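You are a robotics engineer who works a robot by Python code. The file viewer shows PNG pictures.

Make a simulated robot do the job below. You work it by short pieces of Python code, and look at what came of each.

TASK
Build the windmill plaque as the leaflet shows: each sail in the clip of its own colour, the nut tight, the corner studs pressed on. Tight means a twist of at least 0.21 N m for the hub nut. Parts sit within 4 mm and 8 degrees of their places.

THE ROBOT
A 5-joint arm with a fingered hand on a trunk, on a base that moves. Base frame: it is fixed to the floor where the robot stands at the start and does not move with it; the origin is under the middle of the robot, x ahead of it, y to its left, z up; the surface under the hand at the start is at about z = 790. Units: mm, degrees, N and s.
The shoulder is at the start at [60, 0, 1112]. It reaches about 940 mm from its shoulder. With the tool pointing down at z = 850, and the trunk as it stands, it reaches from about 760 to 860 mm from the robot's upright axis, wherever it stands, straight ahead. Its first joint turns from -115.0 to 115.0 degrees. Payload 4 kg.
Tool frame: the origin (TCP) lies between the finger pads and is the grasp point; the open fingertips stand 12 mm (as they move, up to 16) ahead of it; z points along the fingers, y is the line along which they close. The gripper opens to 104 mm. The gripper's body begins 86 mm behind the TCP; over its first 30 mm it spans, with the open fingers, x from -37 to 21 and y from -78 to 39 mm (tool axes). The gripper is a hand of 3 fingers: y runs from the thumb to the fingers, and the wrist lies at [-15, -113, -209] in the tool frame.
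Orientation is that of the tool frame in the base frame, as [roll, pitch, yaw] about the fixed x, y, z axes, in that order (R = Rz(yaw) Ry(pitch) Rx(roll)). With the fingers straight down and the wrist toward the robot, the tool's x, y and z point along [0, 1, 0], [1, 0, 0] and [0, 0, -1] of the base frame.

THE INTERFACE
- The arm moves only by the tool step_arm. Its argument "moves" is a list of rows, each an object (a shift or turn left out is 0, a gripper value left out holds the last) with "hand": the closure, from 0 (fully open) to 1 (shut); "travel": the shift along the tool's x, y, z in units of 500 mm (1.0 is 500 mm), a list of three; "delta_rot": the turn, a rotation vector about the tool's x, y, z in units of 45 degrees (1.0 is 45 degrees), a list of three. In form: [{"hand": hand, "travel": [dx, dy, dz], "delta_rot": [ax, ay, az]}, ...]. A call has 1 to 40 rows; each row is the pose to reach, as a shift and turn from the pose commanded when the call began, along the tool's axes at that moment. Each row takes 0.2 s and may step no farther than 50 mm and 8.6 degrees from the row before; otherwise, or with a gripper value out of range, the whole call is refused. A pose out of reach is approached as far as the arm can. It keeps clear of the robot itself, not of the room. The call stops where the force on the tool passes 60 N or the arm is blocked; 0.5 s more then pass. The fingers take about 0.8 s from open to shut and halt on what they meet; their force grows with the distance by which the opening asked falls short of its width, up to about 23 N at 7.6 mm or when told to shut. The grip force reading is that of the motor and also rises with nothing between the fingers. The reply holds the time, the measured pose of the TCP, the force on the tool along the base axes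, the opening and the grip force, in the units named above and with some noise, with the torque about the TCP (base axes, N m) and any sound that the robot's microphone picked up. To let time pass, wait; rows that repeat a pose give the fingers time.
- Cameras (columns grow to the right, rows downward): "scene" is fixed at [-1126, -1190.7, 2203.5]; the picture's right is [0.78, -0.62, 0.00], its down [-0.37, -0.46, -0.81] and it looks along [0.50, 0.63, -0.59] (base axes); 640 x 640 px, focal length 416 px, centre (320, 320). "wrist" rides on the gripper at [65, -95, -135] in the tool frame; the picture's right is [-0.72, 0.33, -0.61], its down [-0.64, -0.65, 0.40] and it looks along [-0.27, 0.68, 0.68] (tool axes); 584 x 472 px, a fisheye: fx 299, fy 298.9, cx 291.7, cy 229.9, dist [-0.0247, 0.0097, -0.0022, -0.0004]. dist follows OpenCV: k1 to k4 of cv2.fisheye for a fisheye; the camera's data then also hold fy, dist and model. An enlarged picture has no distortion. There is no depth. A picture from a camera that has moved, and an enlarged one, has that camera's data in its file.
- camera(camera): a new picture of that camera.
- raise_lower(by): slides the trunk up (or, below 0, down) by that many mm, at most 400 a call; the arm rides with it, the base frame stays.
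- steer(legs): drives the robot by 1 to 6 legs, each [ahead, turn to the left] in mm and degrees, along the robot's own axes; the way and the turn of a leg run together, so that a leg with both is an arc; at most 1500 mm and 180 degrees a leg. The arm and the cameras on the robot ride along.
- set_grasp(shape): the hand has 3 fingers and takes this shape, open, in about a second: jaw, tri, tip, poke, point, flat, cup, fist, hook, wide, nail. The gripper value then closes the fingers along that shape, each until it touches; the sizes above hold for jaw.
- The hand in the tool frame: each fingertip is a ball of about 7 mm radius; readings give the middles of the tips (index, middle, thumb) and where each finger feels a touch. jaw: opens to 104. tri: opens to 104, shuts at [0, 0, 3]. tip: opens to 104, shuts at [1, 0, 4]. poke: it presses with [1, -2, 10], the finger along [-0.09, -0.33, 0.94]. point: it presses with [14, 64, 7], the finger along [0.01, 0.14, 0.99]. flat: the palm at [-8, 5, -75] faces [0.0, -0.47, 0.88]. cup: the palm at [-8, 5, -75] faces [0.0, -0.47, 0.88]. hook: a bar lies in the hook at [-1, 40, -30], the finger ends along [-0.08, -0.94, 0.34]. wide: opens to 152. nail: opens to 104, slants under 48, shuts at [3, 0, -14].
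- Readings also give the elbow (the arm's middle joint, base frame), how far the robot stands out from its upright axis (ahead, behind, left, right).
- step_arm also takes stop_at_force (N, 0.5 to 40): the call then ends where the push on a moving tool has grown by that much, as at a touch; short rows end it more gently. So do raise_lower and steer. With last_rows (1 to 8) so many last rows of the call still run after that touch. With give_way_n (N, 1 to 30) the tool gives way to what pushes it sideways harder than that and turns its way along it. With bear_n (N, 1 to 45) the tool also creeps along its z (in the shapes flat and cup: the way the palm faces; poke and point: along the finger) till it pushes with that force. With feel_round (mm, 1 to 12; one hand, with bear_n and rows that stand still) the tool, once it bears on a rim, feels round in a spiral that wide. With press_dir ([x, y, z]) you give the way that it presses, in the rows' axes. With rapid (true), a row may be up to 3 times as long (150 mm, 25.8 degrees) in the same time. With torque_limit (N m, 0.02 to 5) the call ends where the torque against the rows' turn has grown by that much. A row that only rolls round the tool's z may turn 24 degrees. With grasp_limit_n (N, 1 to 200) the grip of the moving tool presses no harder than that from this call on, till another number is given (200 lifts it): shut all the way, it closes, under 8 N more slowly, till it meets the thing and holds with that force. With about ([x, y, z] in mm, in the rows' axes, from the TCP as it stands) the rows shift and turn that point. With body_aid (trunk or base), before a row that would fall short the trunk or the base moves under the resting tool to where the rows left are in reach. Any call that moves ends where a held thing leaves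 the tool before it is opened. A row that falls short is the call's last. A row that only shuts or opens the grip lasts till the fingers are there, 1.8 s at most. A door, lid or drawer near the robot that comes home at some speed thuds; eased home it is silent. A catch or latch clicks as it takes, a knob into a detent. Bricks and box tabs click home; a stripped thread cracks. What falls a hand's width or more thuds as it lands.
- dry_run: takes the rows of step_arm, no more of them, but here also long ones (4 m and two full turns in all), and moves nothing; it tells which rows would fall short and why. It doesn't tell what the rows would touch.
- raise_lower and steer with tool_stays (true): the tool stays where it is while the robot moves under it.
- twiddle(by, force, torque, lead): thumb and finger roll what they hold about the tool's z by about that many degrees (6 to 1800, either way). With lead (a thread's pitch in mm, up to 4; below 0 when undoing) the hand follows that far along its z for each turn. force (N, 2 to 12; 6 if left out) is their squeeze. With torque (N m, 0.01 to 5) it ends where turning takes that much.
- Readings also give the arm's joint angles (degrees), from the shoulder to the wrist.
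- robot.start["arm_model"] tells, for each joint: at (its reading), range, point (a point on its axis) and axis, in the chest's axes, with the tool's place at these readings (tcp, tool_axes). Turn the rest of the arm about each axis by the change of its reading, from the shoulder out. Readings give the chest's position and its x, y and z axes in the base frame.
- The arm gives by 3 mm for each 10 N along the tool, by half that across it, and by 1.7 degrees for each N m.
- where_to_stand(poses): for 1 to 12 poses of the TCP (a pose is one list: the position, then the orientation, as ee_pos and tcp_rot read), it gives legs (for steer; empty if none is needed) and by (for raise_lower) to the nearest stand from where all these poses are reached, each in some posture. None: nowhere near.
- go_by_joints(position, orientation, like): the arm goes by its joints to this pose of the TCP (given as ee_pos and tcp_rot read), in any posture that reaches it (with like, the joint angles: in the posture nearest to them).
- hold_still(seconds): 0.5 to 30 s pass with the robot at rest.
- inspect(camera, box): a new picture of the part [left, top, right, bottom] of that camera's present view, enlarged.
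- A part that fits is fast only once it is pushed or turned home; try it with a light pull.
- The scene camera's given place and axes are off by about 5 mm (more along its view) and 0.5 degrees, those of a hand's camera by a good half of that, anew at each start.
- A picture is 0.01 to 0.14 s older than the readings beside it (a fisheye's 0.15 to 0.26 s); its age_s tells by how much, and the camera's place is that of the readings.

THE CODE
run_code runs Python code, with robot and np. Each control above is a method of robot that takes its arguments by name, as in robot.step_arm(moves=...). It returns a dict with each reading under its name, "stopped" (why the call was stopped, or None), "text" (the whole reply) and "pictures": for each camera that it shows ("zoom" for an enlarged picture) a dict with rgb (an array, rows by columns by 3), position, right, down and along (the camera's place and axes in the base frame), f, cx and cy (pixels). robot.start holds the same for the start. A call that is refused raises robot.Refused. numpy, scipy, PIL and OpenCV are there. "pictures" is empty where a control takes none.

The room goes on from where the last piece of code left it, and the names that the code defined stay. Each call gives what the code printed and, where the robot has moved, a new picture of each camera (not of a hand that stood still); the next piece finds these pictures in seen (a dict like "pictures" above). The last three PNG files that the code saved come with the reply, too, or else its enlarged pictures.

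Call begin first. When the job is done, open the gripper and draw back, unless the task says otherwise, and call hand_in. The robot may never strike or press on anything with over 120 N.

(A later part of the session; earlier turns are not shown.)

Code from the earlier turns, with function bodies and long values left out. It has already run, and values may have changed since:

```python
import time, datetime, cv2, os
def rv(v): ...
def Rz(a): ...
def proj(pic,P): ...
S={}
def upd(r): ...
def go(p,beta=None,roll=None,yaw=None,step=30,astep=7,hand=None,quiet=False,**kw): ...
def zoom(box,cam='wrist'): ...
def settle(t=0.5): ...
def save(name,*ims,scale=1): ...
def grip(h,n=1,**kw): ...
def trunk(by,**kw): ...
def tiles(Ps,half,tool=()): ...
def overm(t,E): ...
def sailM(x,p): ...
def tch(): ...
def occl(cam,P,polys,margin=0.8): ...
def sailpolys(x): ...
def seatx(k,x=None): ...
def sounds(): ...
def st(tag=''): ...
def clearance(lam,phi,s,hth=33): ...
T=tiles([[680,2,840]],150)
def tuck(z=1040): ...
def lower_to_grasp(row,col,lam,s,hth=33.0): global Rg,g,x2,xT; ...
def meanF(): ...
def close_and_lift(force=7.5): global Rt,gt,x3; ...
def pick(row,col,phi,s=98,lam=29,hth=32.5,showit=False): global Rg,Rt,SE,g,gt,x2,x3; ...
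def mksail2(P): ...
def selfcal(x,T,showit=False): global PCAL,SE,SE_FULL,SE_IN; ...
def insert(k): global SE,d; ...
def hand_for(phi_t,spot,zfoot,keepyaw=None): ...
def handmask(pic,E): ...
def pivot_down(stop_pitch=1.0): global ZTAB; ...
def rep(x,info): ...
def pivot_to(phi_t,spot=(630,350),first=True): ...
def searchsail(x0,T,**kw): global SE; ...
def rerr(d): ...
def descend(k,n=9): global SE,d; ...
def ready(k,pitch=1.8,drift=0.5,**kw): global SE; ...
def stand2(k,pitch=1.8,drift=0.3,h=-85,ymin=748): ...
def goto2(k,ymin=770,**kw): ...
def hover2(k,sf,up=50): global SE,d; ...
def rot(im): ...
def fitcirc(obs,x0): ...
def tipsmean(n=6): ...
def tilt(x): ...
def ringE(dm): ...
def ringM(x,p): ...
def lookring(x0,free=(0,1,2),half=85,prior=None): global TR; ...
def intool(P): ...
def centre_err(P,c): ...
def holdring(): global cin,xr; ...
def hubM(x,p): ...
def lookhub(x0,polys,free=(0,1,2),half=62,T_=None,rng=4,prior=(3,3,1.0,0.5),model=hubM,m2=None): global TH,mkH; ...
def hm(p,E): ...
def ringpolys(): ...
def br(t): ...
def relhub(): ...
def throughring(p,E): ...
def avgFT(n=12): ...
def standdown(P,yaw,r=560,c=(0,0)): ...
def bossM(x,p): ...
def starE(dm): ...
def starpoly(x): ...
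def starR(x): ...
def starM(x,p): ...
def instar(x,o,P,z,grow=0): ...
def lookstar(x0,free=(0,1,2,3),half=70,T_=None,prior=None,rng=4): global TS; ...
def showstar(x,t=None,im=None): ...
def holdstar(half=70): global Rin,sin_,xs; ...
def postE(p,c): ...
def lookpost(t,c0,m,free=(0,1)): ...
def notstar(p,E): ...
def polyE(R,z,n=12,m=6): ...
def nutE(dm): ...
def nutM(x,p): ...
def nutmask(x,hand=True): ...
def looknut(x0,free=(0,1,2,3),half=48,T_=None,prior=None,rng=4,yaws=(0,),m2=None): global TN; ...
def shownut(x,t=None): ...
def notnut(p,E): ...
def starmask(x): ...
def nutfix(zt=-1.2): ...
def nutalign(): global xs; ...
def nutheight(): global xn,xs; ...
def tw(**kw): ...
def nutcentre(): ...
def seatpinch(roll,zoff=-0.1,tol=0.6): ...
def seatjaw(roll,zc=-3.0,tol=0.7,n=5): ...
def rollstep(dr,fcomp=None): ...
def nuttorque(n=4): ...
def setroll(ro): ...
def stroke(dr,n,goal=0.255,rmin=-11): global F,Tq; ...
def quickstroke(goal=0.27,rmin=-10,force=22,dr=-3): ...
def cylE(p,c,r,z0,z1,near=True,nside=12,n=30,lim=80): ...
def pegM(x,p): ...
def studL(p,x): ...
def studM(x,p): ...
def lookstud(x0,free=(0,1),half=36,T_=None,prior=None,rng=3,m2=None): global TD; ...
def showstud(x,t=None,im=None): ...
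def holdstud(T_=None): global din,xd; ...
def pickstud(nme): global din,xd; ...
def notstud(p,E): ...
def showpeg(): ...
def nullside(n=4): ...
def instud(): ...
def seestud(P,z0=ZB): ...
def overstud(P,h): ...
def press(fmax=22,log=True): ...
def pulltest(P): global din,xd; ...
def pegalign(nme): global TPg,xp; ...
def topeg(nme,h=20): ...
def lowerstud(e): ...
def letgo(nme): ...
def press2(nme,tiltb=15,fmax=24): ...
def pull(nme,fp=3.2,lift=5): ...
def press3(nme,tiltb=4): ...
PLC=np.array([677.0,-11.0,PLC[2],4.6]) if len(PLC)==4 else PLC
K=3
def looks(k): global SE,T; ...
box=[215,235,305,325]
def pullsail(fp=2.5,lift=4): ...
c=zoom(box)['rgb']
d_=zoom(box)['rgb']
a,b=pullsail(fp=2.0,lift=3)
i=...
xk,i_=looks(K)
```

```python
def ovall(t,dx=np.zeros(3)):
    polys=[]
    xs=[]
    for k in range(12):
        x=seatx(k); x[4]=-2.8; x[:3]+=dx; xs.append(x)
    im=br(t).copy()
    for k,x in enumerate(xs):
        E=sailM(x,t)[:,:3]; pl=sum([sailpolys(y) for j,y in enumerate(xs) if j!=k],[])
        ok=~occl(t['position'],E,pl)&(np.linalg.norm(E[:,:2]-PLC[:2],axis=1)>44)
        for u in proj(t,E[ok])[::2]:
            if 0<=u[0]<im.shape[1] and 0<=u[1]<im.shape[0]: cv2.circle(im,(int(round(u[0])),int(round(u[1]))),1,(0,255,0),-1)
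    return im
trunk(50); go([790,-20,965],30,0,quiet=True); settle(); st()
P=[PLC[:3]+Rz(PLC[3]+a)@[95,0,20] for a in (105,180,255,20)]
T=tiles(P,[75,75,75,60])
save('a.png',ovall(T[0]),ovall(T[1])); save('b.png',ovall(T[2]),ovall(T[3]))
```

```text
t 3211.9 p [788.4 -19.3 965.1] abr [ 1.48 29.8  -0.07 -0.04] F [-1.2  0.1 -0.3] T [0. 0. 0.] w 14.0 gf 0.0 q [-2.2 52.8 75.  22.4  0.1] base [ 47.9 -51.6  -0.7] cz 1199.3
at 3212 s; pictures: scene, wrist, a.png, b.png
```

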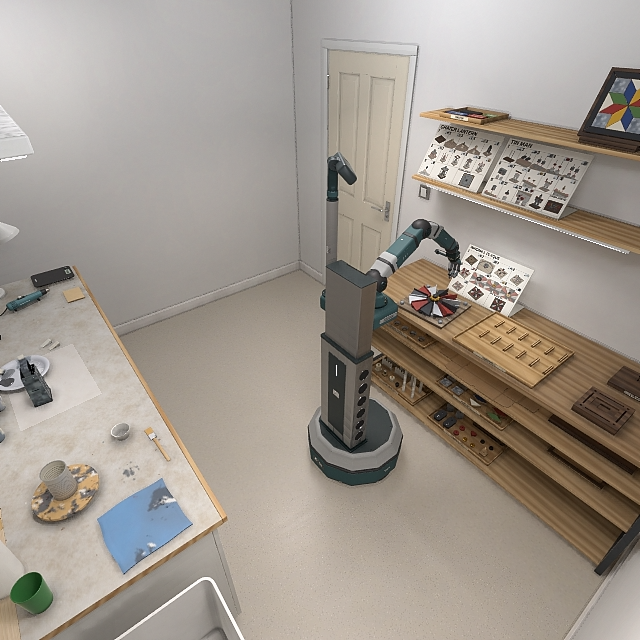

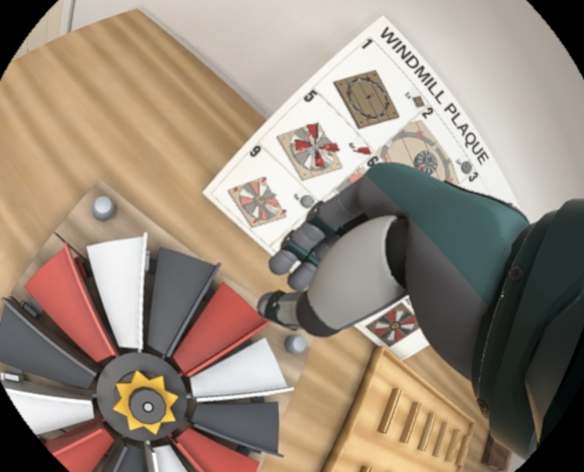

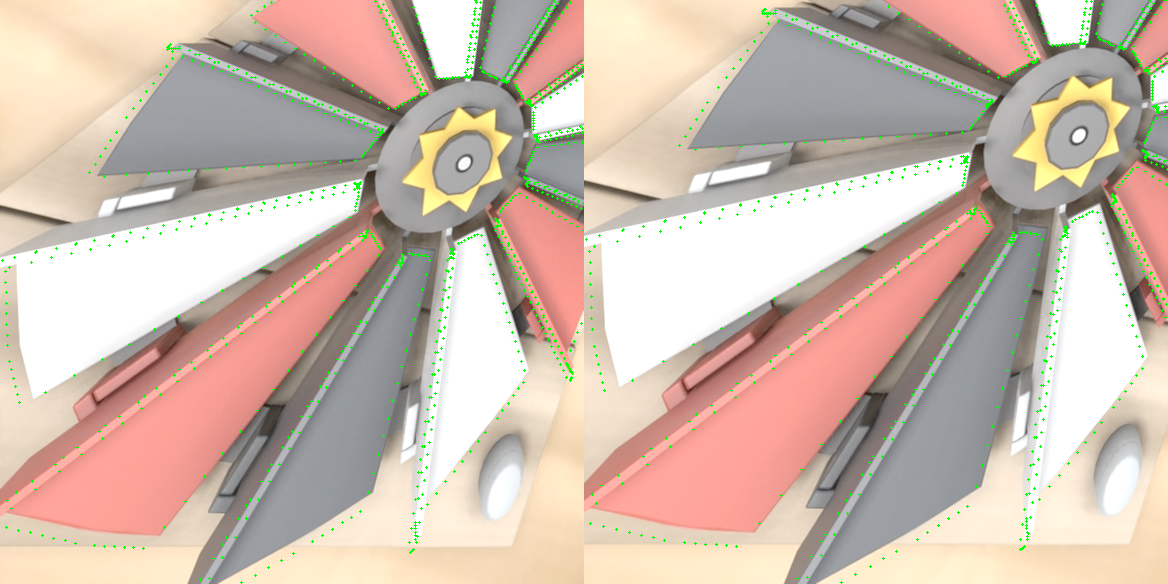

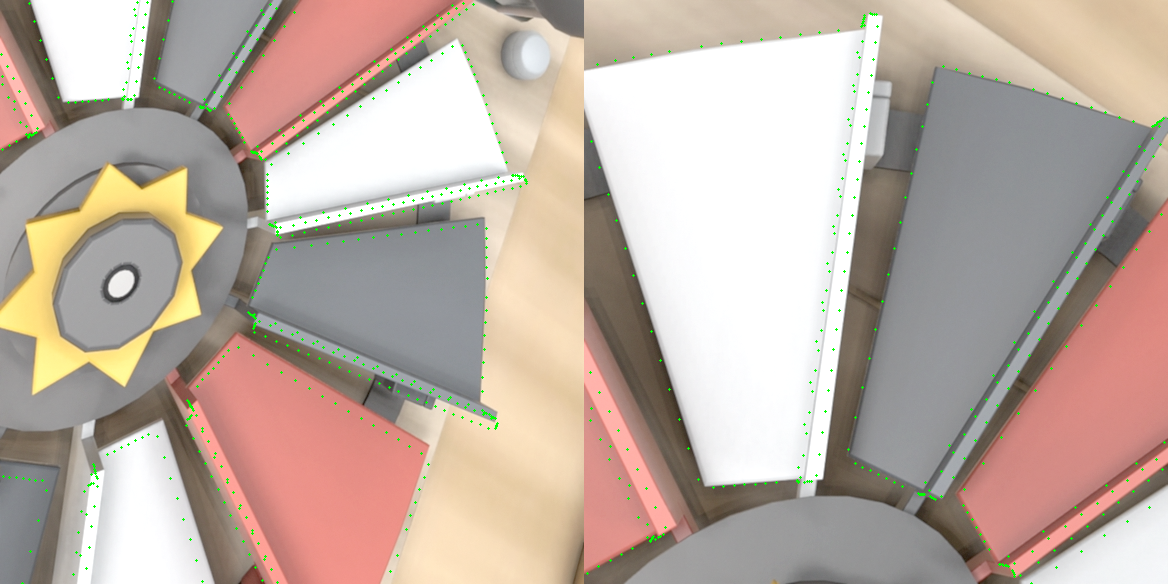

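```python
go([740,-30,1010],30,0,quiet=True); tuck(1060); grip(0.0,4,grasp_limit_n=200); st()
upd(robot.steer(legs=[[-80,0]])); settle(1.0); st(); print(S['r']['text'])
z=robot.inspect(camera='scene',box=[385,240,585,400])['pictures']['zoom']['rgb']
w=robot.camera(camera='wrist')['pictures']['wrist']
T=tiles([PLC[:3]],[70])
z2=robot.inspect(camera='scene',box=[392,265,478,345])['pictures']['zoom']['rgb']
save('a.png',z); save('b.png',T[0]); save('c.png',z2)
```

```text
t 3220.5 p [ 578.1  -47.2 1059.5] abr [-1.29 30.    0.08  0.04] F [-0.1 -0.2  0.1] T [ 0.02 -0.01 -0.01] w 97.6 gf 0.1 q [  0.5  14.  124.   12.    0. ] base [ 47.9 -51.6  -0.7] cz 1199.3  
 t 3223.2 p [ 499.7  -45.  1058.6] abr [-1.09 30.   -0.01 -0.  ] F [ 0.5 -0.1 -0.3] T [-0.03 -0.01 -0.01] w 97.6 gf 0.1 q [  0.5  14.  124.   12.    0. ] base [-33.5 -49.2  -0.6] cz 1199.8  
time_s: 3223.2
ee_pos: [499.7, -45.0, 1058.6]
tcp_rot: [-173.0, 0.0, 88.9]
contact_force: [0.5, -0.1, -0.3]
mean force: [-0.03, -0.04, 0.12]
ft_torque: [-0.03, -0.01, -0.01]
width: 97.6
gripper_force: 0.1
shape: jaw
fingertips: [[5.6, 56.4, 4.5], [-11.0, 59.2, 3.8], [-0.1, -60.6, 1.3]]
joint angles: [0.5, 14.0, 0.0, 124.0, 0.0, 12.0, 0.0]
elbow: [144.3, -53.8, 1520.0]
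trunk travel left (down, up): [-712.0, 278.0]
robot x, y, heading: [-33.5, -49.2, -0.6]
stands out: [611.0, 286.0, 326.0, 326.0]
chest position: [-31.7, -50.4, 1199.8]
chest axes: [[0.9999, -0.0115, 0.0], [0.0115, 0.9999, -0.0001], [0.0, 0.0001, 1.0]]
at 3224 s; pictures: scene, wrist, a.png, b.png, c.png
```

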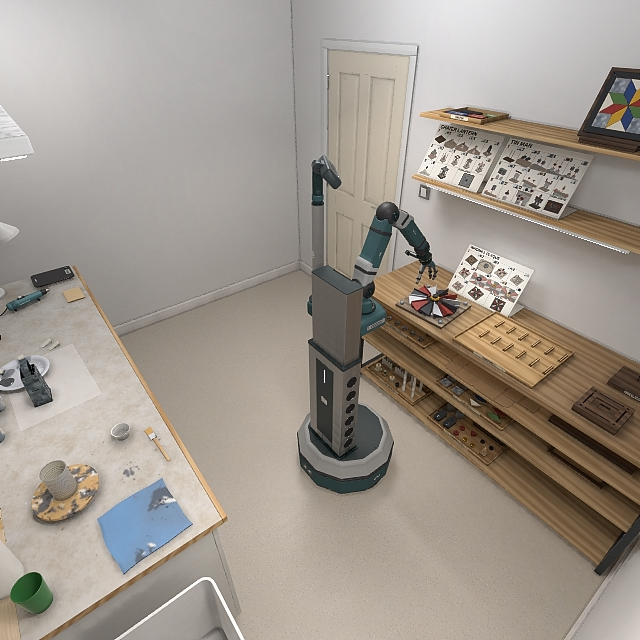

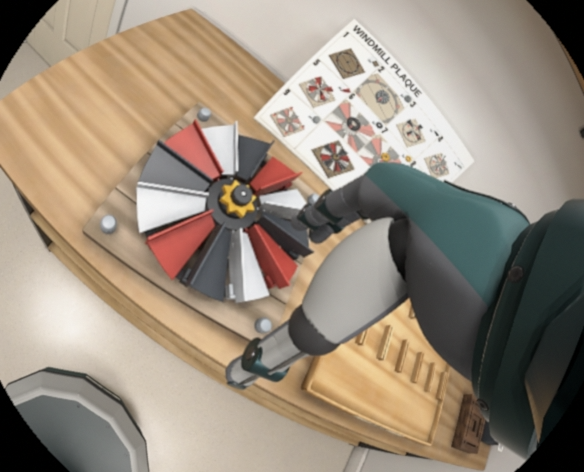

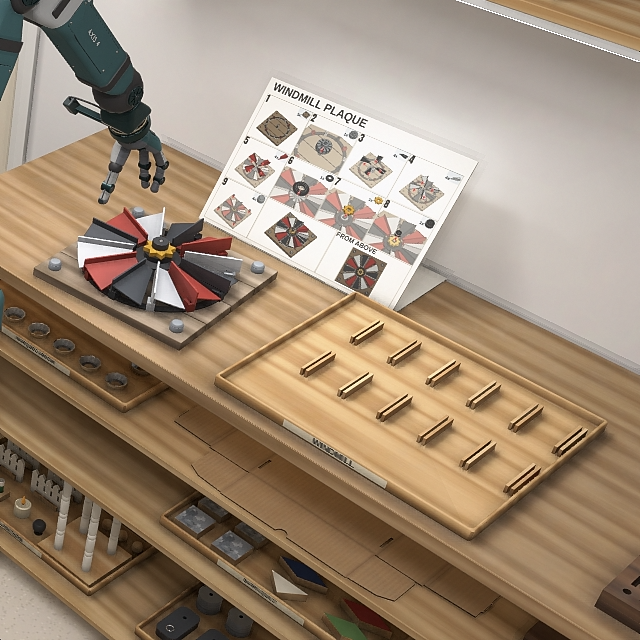

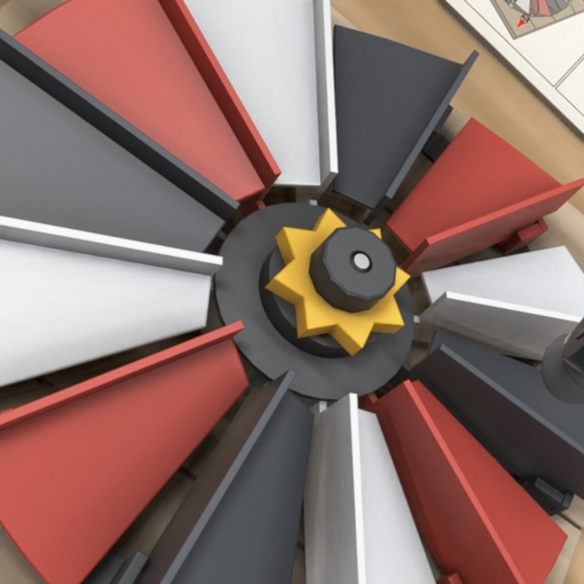

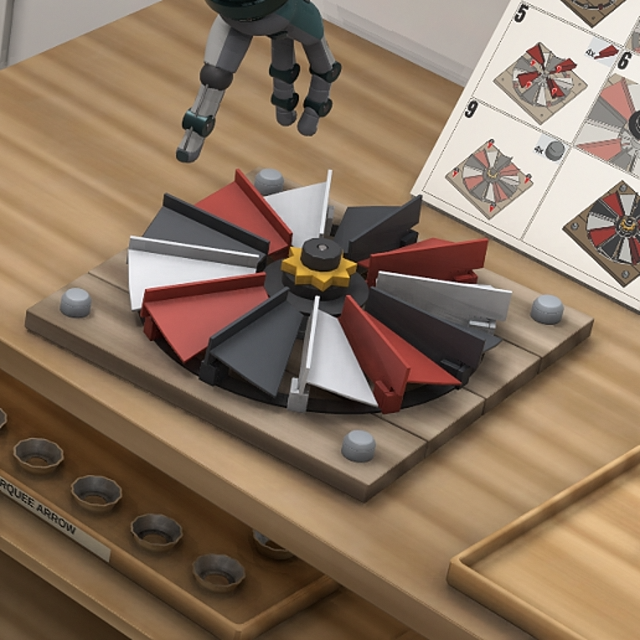

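Request:
hand_in()

```text
Handed in.
```

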